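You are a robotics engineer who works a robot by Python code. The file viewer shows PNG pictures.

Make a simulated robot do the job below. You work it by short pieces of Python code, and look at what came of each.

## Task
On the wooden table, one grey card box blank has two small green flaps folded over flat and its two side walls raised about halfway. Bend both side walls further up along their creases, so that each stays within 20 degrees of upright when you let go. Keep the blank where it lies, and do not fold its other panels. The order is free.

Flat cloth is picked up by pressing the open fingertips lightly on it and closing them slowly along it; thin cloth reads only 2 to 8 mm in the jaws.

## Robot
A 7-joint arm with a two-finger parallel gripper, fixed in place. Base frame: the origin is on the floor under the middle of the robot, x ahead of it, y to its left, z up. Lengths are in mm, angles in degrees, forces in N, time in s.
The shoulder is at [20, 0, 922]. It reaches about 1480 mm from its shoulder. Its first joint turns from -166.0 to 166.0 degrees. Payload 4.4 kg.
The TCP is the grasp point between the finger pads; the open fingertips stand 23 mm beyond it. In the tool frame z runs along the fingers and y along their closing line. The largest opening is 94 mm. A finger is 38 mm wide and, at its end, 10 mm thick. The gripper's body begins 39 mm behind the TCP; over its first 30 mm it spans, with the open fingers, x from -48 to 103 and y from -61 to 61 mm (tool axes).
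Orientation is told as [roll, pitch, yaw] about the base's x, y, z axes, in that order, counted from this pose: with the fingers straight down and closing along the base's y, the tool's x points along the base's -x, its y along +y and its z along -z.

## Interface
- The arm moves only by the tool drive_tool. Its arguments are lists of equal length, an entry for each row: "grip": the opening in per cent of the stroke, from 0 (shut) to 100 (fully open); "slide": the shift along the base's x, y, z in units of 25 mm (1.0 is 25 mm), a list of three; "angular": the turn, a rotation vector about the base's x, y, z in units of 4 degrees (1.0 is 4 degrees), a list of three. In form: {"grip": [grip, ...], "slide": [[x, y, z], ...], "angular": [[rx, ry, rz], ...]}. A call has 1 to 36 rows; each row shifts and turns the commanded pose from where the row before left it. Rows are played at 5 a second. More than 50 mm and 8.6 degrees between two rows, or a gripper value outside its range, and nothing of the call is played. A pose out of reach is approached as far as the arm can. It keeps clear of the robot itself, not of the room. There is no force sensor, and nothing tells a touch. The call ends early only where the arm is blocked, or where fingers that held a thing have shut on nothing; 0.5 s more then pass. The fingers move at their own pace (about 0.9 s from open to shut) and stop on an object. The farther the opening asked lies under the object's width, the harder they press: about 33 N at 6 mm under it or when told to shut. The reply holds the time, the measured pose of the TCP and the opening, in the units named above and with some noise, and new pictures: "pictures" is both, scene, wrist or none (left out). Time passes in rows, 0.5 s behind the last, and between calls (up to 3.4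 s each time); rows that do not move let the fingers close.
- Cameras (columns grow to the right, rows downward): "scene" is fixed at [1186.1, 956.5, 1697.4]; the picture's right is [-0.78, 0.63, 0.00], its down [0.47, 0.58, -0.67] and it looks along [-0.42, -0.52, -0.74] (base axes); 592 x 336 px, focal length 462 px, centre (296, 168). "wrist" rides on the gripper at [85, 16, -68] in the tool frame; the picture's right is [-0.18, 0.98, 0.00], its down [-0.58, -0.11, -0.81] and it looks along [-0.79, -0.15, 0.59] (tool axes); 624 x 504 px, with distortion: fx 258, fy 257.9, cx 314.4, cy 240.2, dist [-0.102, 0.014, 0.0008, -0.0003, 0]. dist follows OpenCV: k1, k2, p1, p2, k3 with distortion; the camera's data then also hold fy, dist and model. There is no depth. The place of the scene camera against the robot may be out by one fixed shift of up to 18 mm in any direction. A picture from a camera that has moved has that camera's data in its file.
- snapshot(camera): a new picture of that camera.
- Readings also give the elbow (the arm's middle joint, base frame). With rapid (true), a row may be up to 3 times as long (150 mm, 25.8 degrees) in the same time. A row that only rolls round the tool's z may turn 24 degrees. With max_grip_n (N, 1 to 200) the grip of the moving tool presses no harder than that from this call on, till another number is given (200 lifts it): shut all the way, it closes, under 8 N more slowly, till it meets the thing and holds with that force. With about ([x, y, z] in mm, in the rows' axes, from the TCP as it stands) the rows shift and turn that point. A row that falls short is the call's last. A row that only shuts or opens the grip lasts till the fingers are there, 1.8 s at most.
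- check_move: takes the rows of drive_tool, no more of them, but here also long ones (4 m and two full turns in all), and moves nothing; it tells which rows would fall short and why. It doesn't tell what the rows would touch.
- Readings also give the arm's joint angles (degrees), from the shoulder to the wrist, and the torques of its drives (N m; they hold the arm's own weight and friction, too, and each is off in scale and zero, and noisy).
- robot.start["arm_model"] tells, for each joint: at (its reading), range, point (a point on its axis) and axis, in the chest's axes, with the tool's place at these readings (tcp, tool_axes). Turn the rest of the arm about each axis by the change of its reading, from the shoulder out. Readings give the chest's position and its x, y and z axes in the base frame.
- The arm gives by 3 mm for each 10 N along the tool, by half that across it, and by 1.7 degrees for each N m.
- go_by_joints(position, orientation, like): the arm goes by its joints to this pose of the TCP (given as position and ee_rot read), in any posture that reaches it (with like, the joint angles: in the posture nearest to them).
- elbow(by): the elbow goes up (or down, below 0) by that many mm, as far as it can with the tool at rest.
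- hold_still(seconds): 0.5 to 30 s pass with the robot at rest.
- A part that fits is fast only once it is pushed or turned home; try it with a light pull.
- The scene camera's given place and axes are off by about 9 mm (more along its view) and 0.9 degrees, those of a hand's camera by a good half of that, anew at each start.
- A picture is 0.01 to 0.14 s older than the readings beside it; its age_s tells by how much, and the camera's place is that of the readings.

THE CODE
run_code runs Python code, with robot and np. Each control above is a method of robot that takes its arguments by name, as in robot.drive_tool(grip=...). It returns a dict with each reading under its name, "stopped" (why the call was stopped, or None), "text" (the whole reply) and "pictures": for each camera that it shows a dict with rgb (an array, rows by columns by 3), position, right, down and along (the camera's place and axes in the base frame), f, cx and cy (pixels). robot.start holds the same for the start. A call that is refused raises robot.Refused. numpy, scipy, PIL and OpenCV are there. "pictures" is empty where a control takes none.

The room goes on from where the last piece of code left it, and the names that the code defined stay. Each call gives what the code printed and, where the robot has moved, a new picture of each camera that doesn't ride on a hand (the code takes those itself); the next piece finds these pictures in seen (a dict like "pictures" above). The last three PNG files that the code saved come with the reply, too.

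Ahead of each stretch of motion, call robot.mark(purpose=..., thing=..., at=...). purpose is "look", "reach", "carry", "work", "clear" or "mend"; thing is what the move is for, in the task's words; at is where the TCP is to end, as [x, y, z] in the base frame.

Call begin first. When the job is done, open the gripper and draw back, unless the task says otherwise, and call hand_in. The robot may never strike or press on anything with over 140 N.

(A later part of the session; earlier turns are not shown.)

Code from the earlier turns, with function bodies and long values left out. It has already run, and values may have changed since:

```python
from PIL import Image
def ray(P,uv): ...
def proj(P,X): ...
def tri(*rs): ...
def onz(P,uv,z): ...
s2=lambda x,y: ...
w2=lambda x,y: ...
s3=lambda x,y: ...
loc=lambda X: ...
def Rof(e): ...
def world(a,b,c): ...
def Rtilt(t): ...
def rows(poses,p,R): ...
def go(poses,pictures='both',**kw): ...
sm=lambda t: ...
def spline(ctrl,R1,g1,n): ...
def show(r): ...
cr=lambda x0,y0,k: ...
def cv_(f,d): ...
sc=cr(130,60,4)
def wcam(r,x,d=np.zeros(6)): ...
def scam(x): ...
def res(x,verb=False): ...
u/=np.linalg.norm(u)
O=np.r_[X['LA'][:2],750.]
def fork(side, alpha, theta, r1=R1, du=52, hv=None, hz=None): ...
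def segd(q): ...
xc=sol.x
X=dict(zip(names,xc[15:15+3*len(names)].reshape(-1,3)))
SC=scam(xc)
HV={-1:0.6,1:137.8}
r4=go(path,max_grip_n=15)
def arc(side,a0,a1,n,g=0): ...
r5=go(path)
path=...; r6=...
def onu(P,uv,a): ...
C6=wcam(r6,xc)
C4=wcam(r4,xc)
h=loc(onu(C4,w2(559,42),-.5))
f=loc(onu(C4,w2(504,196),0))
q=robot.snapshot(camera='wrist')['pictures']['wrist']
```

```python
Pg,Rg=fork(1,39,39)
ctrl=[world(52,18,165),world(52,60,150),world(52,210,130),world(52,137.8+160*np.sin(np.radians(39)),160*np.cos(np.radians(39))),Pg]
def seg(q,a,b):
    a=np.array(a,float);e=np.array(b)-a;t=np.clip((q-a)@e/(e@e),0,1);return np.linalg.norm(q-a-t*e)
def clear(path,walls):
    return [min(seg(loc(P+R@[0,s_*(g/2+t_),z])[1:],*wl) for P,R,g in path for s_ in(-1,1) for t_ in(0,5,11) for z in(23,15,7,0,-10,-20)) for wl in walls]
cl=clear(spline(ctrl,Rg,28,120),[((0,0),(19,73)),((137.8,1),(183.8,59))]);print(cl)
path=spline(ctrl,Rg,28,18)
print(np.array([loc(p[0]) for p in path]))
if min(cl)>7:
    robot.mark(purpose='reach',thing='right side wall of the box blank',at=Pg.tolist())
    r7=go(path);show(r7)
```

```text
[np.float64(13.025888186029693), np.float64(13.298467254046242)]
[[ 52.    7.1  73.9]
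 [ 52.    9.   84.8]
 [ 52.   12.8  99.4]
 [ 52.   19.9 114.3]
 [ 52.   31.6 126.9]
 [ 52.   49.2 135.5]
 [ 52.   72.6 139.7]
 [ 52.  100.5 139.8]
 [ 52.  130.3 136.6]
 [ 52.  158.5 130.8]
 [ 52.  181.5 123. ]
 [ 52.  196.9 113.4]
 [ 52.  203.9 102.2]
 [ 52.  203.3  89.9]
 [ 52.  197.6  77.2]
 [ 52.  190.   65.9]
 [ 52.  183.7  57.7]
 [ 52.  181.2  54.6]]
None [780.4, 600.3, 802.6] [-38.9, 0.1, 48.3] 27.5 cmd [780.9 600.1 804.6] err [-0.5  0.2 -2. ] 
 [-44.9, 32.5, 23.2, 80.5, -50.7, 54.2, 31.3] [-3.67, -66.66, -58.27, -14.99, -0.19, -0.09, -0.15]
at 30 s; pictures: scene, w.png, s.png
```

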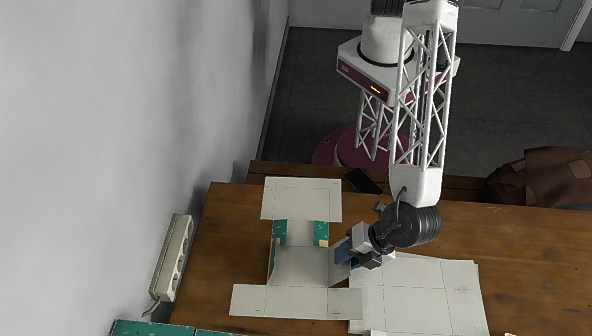

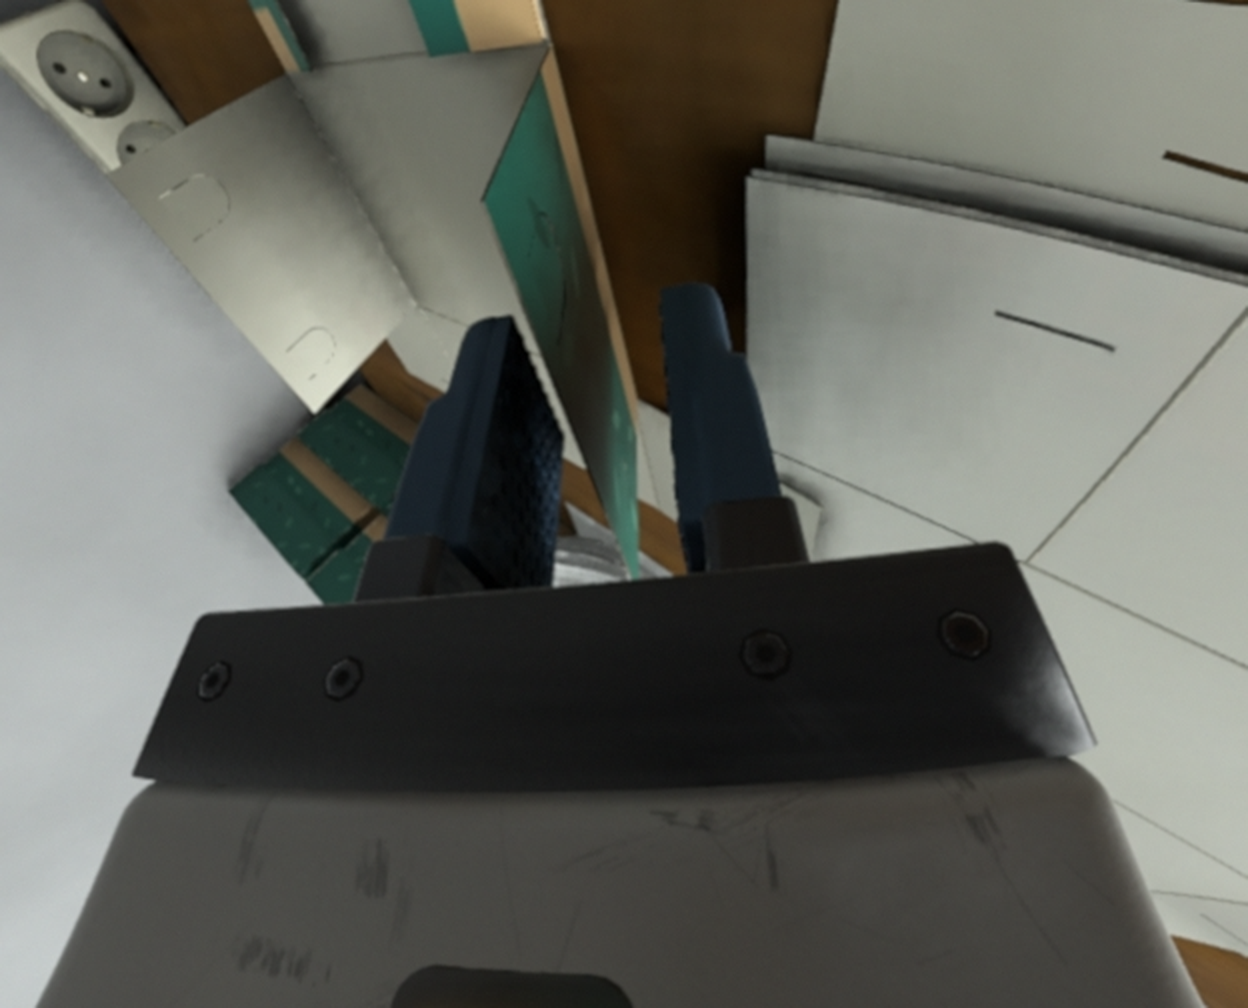

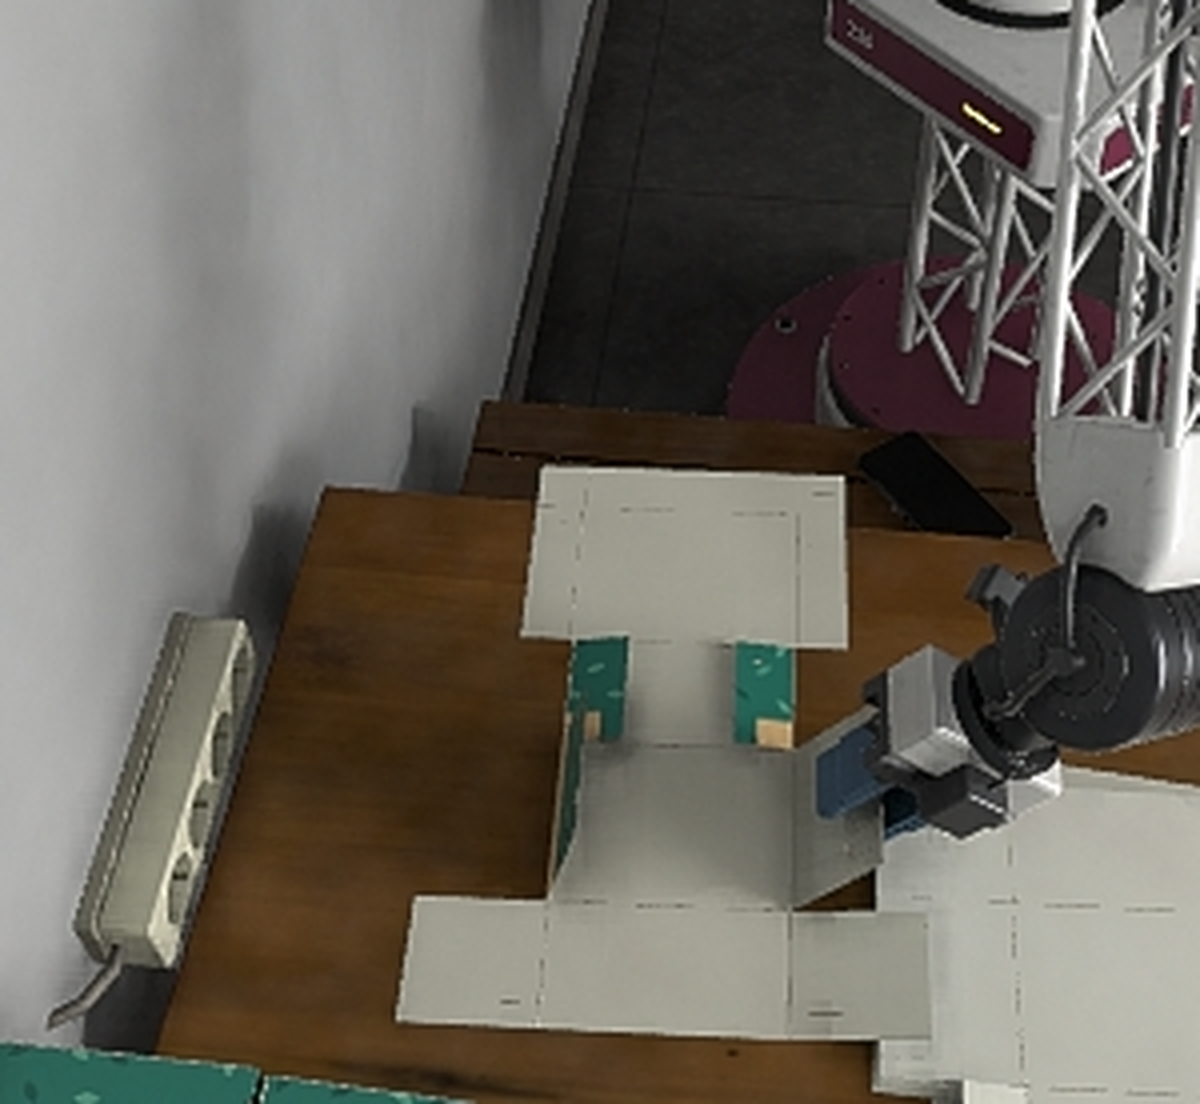

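```python
C7=wcam(r7,xc)
for a,hp,fp in[(0,(548,45),(484,200)),(103.5,(415,305),(316,413))]:
    h=loc(onu(C7,w2(*hp),a));f=loc(onu(C7,w2(*fp),a));print(h,f,np.degrees(np.arctan2(f[1]-h[1],f[2]-h[2])),np.linalg.norm(f-h))
HV[1]=136.9;HZ=2.0
path=[(*fork(1,39,39),10),(*fork(1,39,39),0),(*fork(1,39,39),0)]+arc(1,39,-10,11)
robot.mark(purpose='work',thing='right side wall of the box blank',at=path[-1][0].tolist())
r8=go(path)
Image.fromarray(np.hstack([r8['pictures']['wrist']['rgb'],np.array(Image.fromarray(r8['pictures']['scene']['rgb'][84:336,150:430]).resize((560,504),Image.LANCZOS))])).save('a.png')
if not r8['stopped']:
    path=[(*fork(1,a,a),g) for a,g in[(-9.5,20),(-7.5,40),(-4.5,50),(-1.5,50),(0,50)]]
    robot.mark(purpose='clear',thing='right side wall of the box blank',at=path[-1][0].tolist())
    r9=go(path);show(r9)
```

```text
[ -0.  137.1   0.7] [ -0.  183.   58.1] 38.63775631067272 73.45833471053406
[103.5   2.1   2.2] [103.5  22.   72.3] 15.890539055779886 72.91136216712195
None [822.6, 561.9, 819.4] [9.9, 0.0, 48.0] 0.7 cmd [822.8 562.5 820. ] err [-0.2 -0.6 -0.6] 
 [-33.2, 34.2, 18.0, 79.4, 12.4, 51.6, -22.8] [-3.19, -67.9, -58.82, -15.42, 0.52, -0.35, -0.09]
None [813.7, 568.8, 821.8] [0.1, -0.3, 48.1] 49.8 cmd [813.9 570.5 821. ] err [-0.2 -1.7  0.8] 
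 [-35.6, 33.0, 18.4, 80.5, 0.2, 47.8, -12.6] [-3.87, -66.69, -58.68, -15.65, 0.41, -0.37, -0.1]
at 36 s; pictures: scene, a.png, w.png, s.png
```

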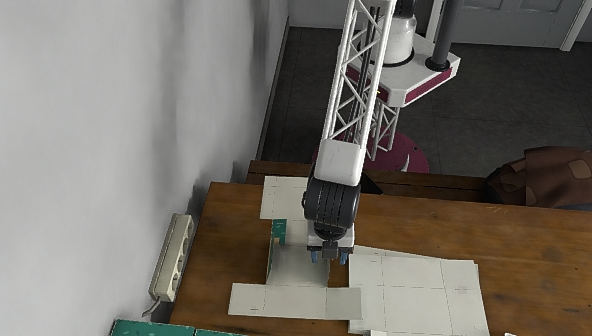

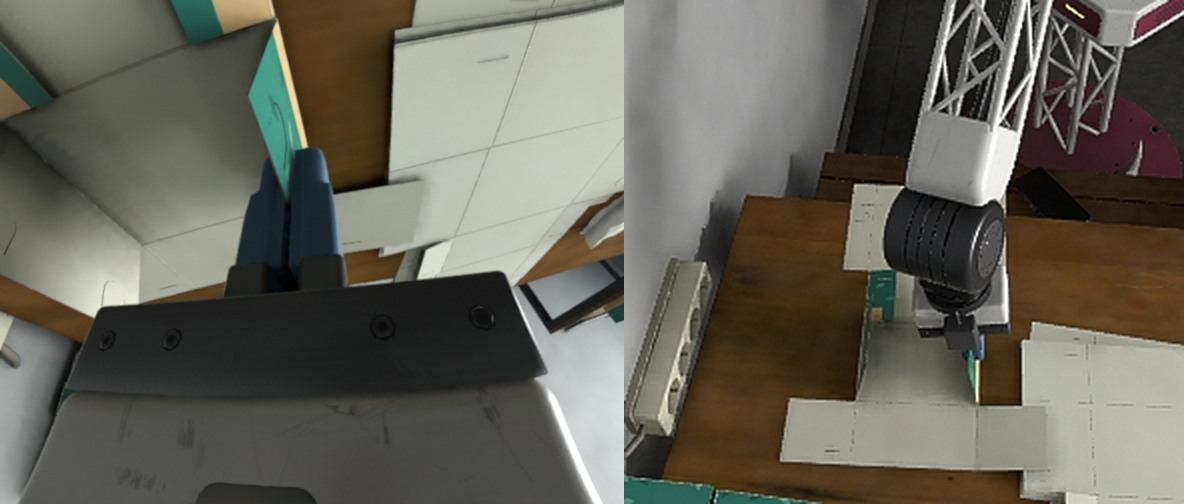

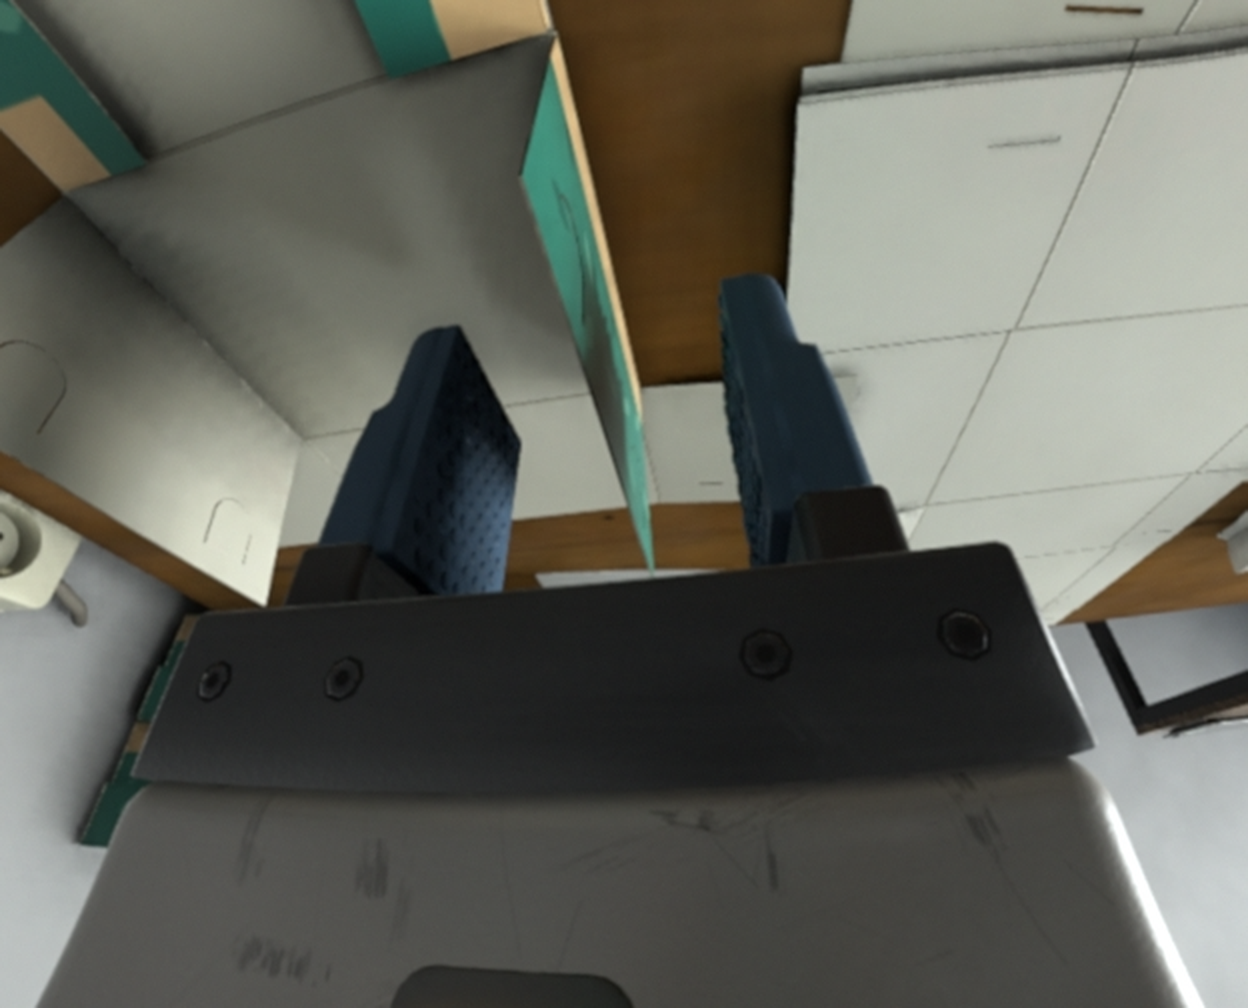

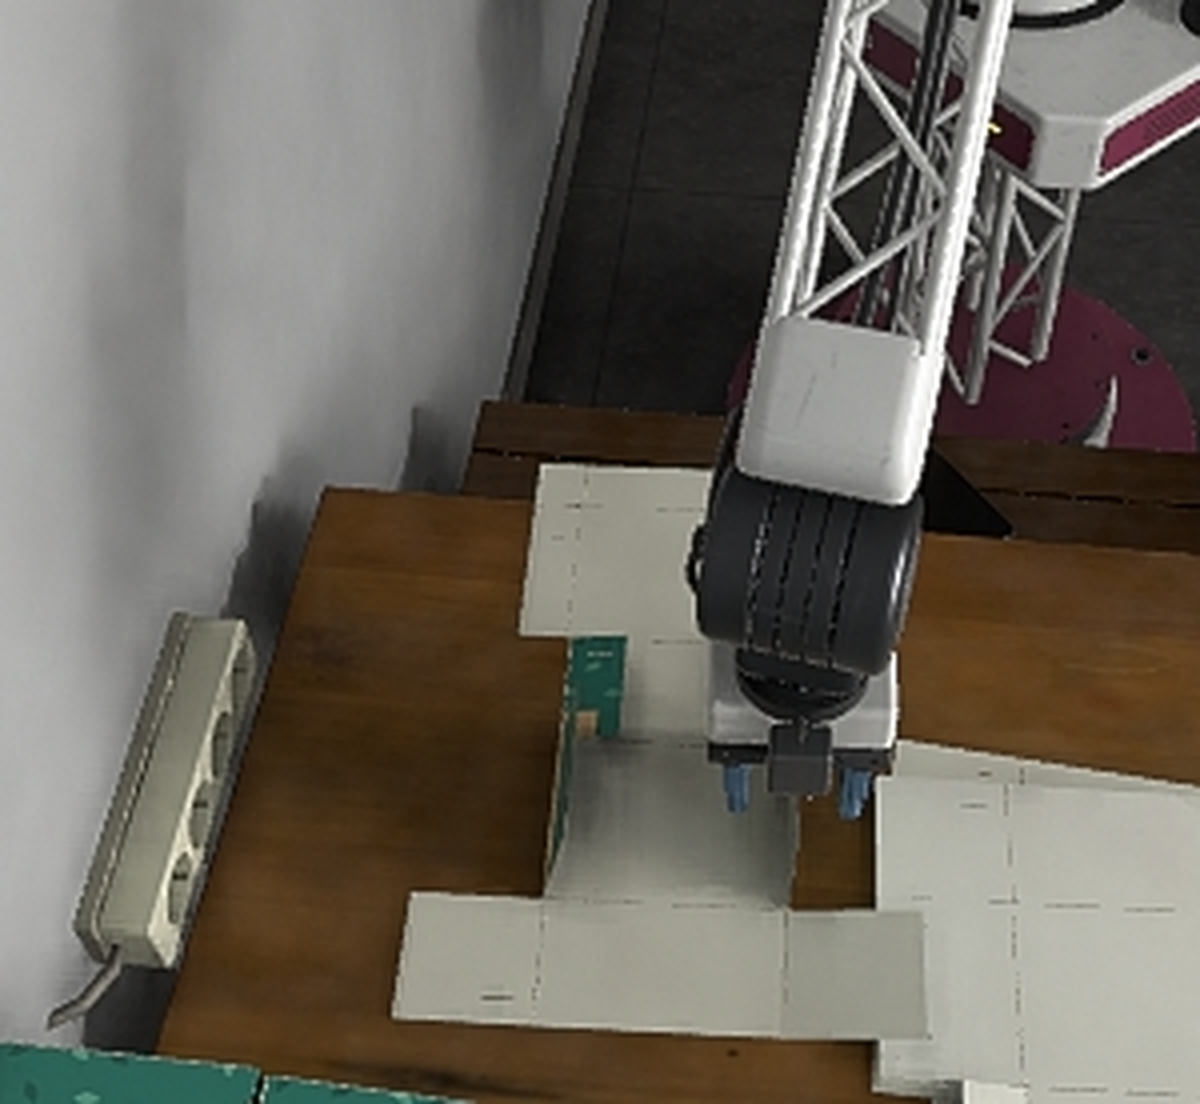

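```python
C9=wcam(r9,xc);A=[]
for a,hp,fp in[(-1,(554,36),(521,177)),(102,(303,439),(266,608))]:
    h=loc(onu(C9,w2(*hp),a));f=loc(onu(C9,w2(*fp),a));A.append(np.degrees(np.arctan2(f[1]-h[1],f[2]-h[2])));print(h,f,A[-1],np.linalg.norm(f-h))
if max(np.abs(A))<17:
    E=world(-20,125,220)
    robot.mark(purpose='clear',thing='box blank',at=E.tolist())
    r10=go(spline([world(52,137,160),E],Rtilt(0),94,8));show(r10)
```

```text
[ -1.  134.8  -4.2] [ -1.  137.3  71.8] 1.8735732322384433 76.0328714832929
[102.   -1.1   1.3] [102.   14.3  74.4] 11.87722029922461 74.77072452152386
None [774.5, 510.2, 969.2] [-0.1, -0.2, 48.3] 92.2 cmd [774.7 508.9 970. ] err [-0.2  1.3 -0.8] 
 [-34.0, 21.6, 17.0, 87.1, 0.1, 54.1, -14.2] [-2.81, -58.59, -56.69, -16.65, 0.32, -0.32, -0.11]
at 38 s; pictures: scene, w.png, s.png
```

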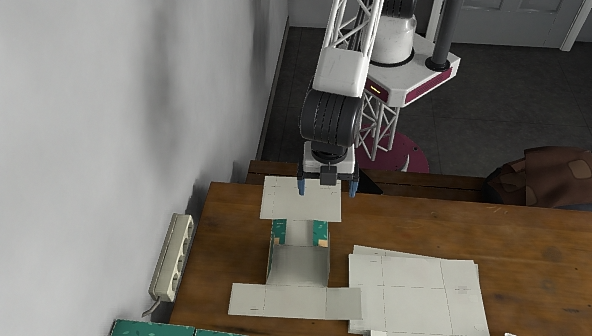

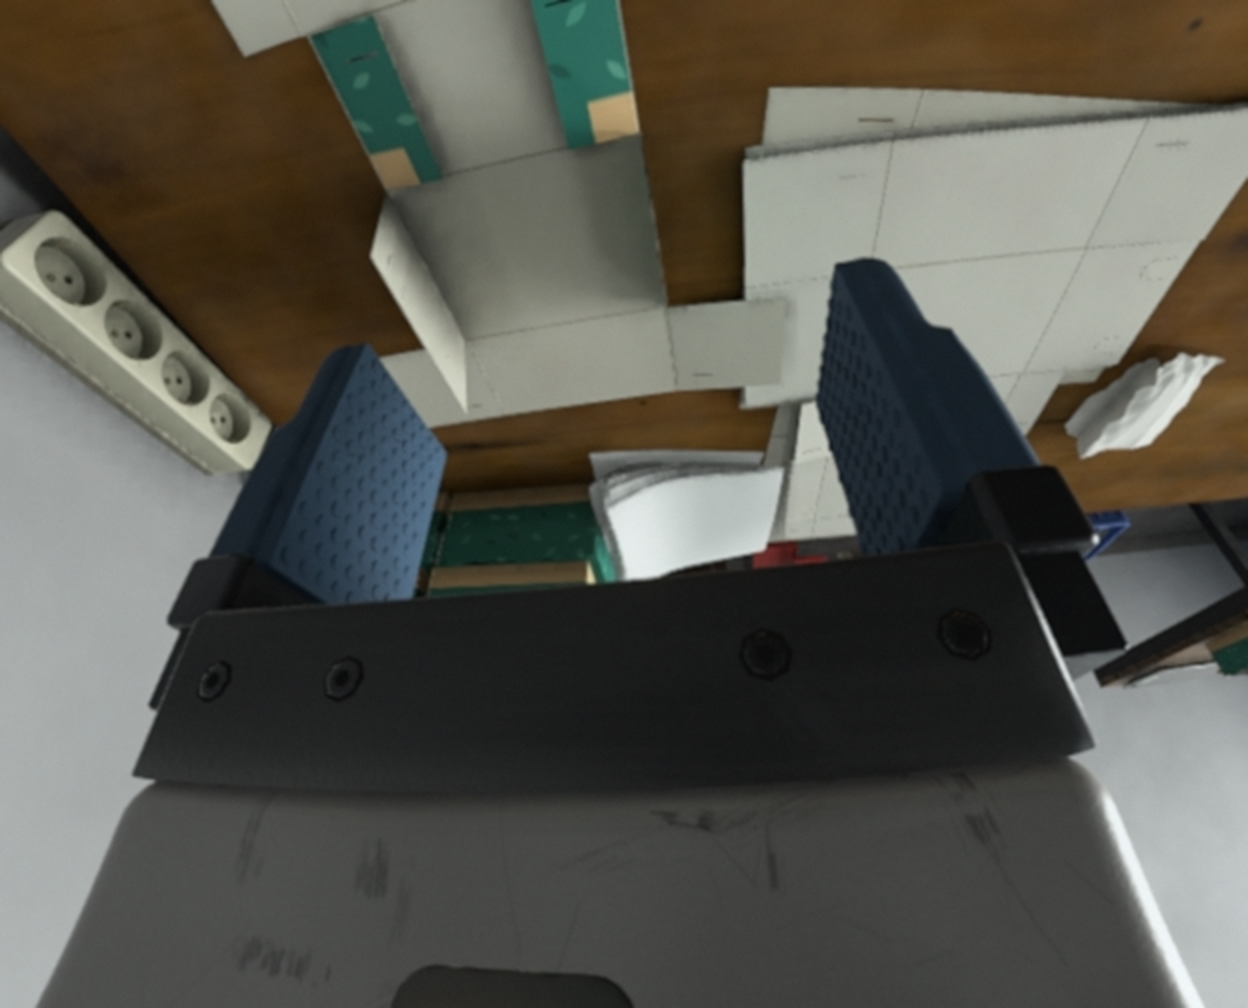

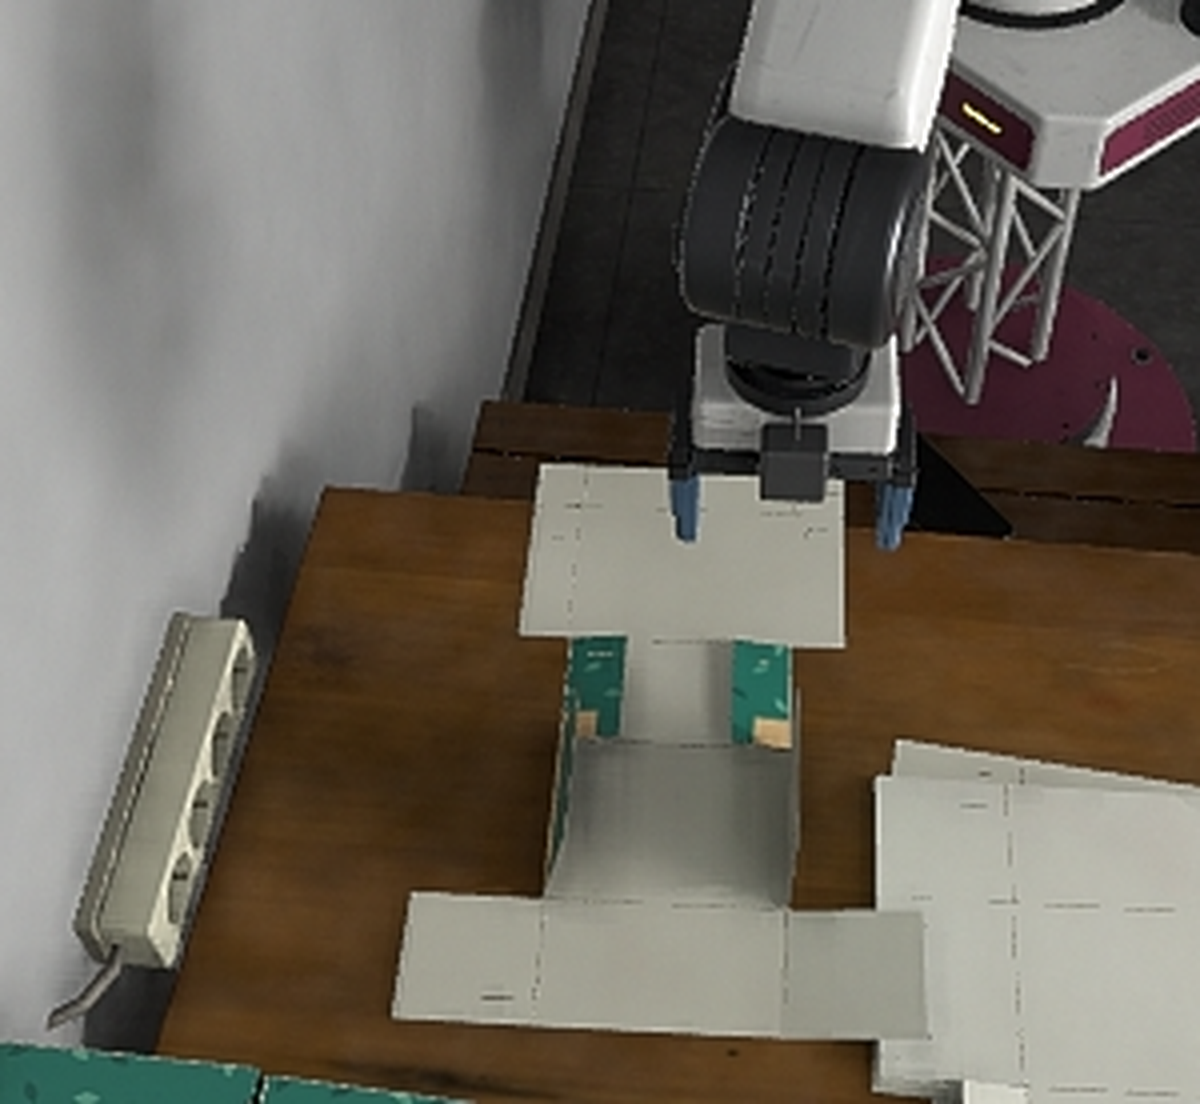

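```python
r11=robot.hold_still(seconds=4)
q=robot.snapshot(camera='wrist')['pictures']['wrist'];C=wcam(r10,xc)
for a,hp,fp in[(-1,(388,196),(371,256)),(102,(465,341),(467,412))]:
    h=loc(onu(C,w2(*hp),a));f=loc(onu(C,w2(*fp),a));print(h,f,np.degrees(np.arctan2(f[1]-h[1],f[2]-h[2])),np.linalg.norm(f-h))
for k,p in dict(e1=(392,1018),lid1=(520,634),lid2=(540,463),lid4=(845,647)).items(): print(k,loc(onz(SC,sc(*p),X[k][2]))-loc(X[k]))
Image.fromarray(np.vstack([r10['pictures']['wrist']['rgb'][55:215,160:400],q['rgb'][55:215,160:400]])).resize((960,1280),Image.LANCZOS).save('w.png')
```

```text
[-1.   4.9 15.6] [-1.  17.2 78.7] 11.049070575829917 64.31765801181598
[102.    1.3   6.7] [102.   16.1  74.7] 12.243748047100562 69.56390949816854
e1 [-2.1 -2.3  0. ]
lid1 [-1.2 -0.2  0. ]
lid2 [-2.6 -0.8  0. ]
lid4 [-0.6 -2.1  0. ]
at 42 s; pictures: scene, w.png
```

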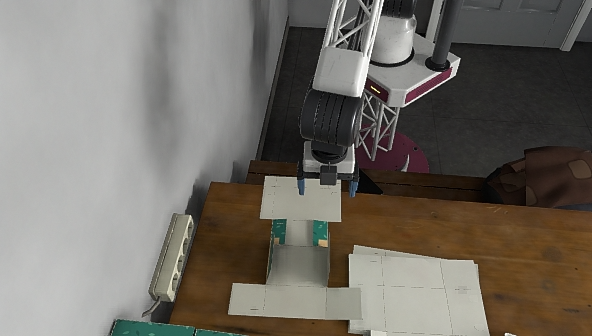

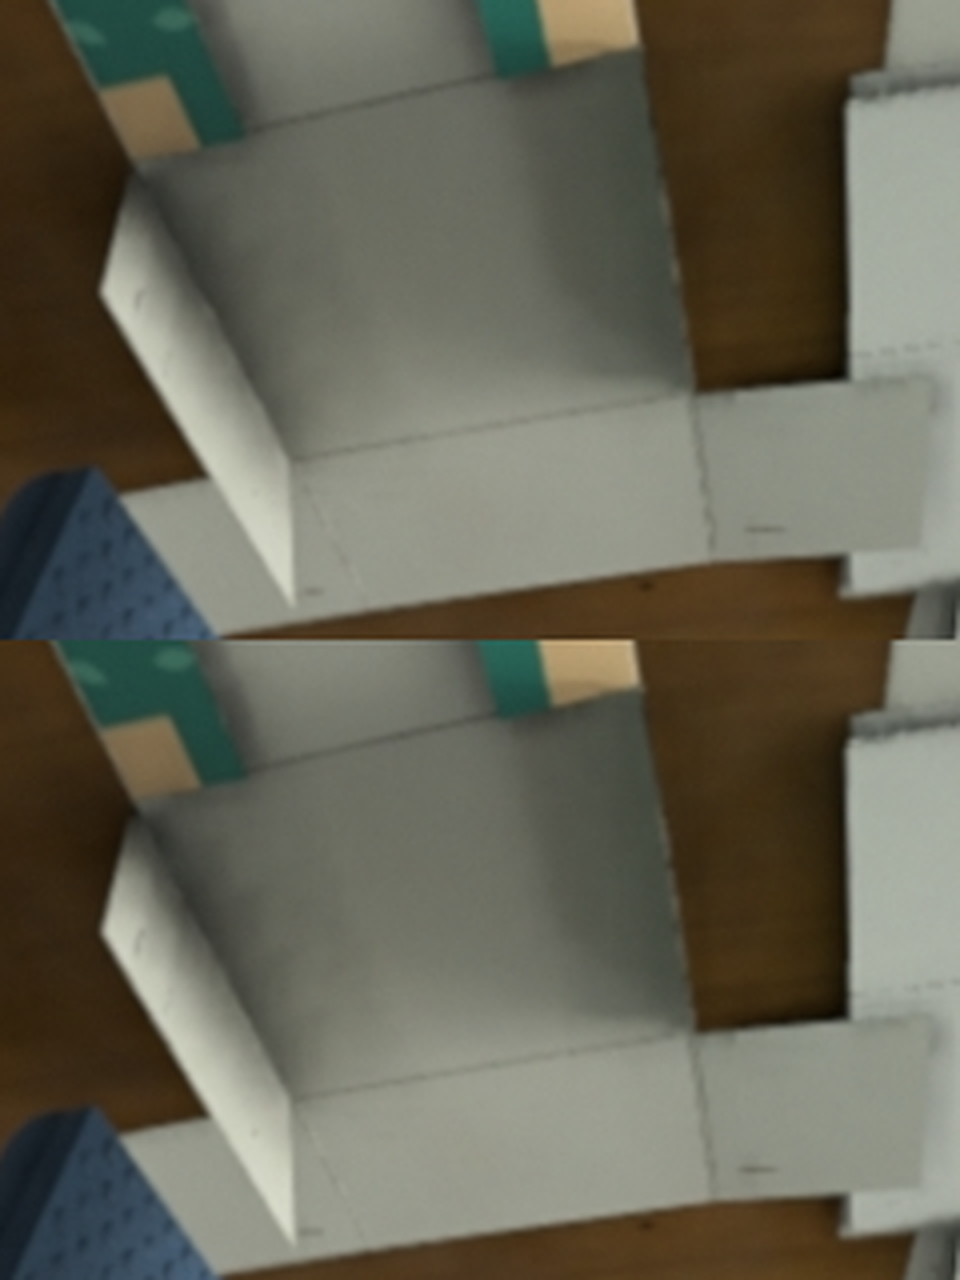

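Request:
hand_in()

```text
Handed in.
```

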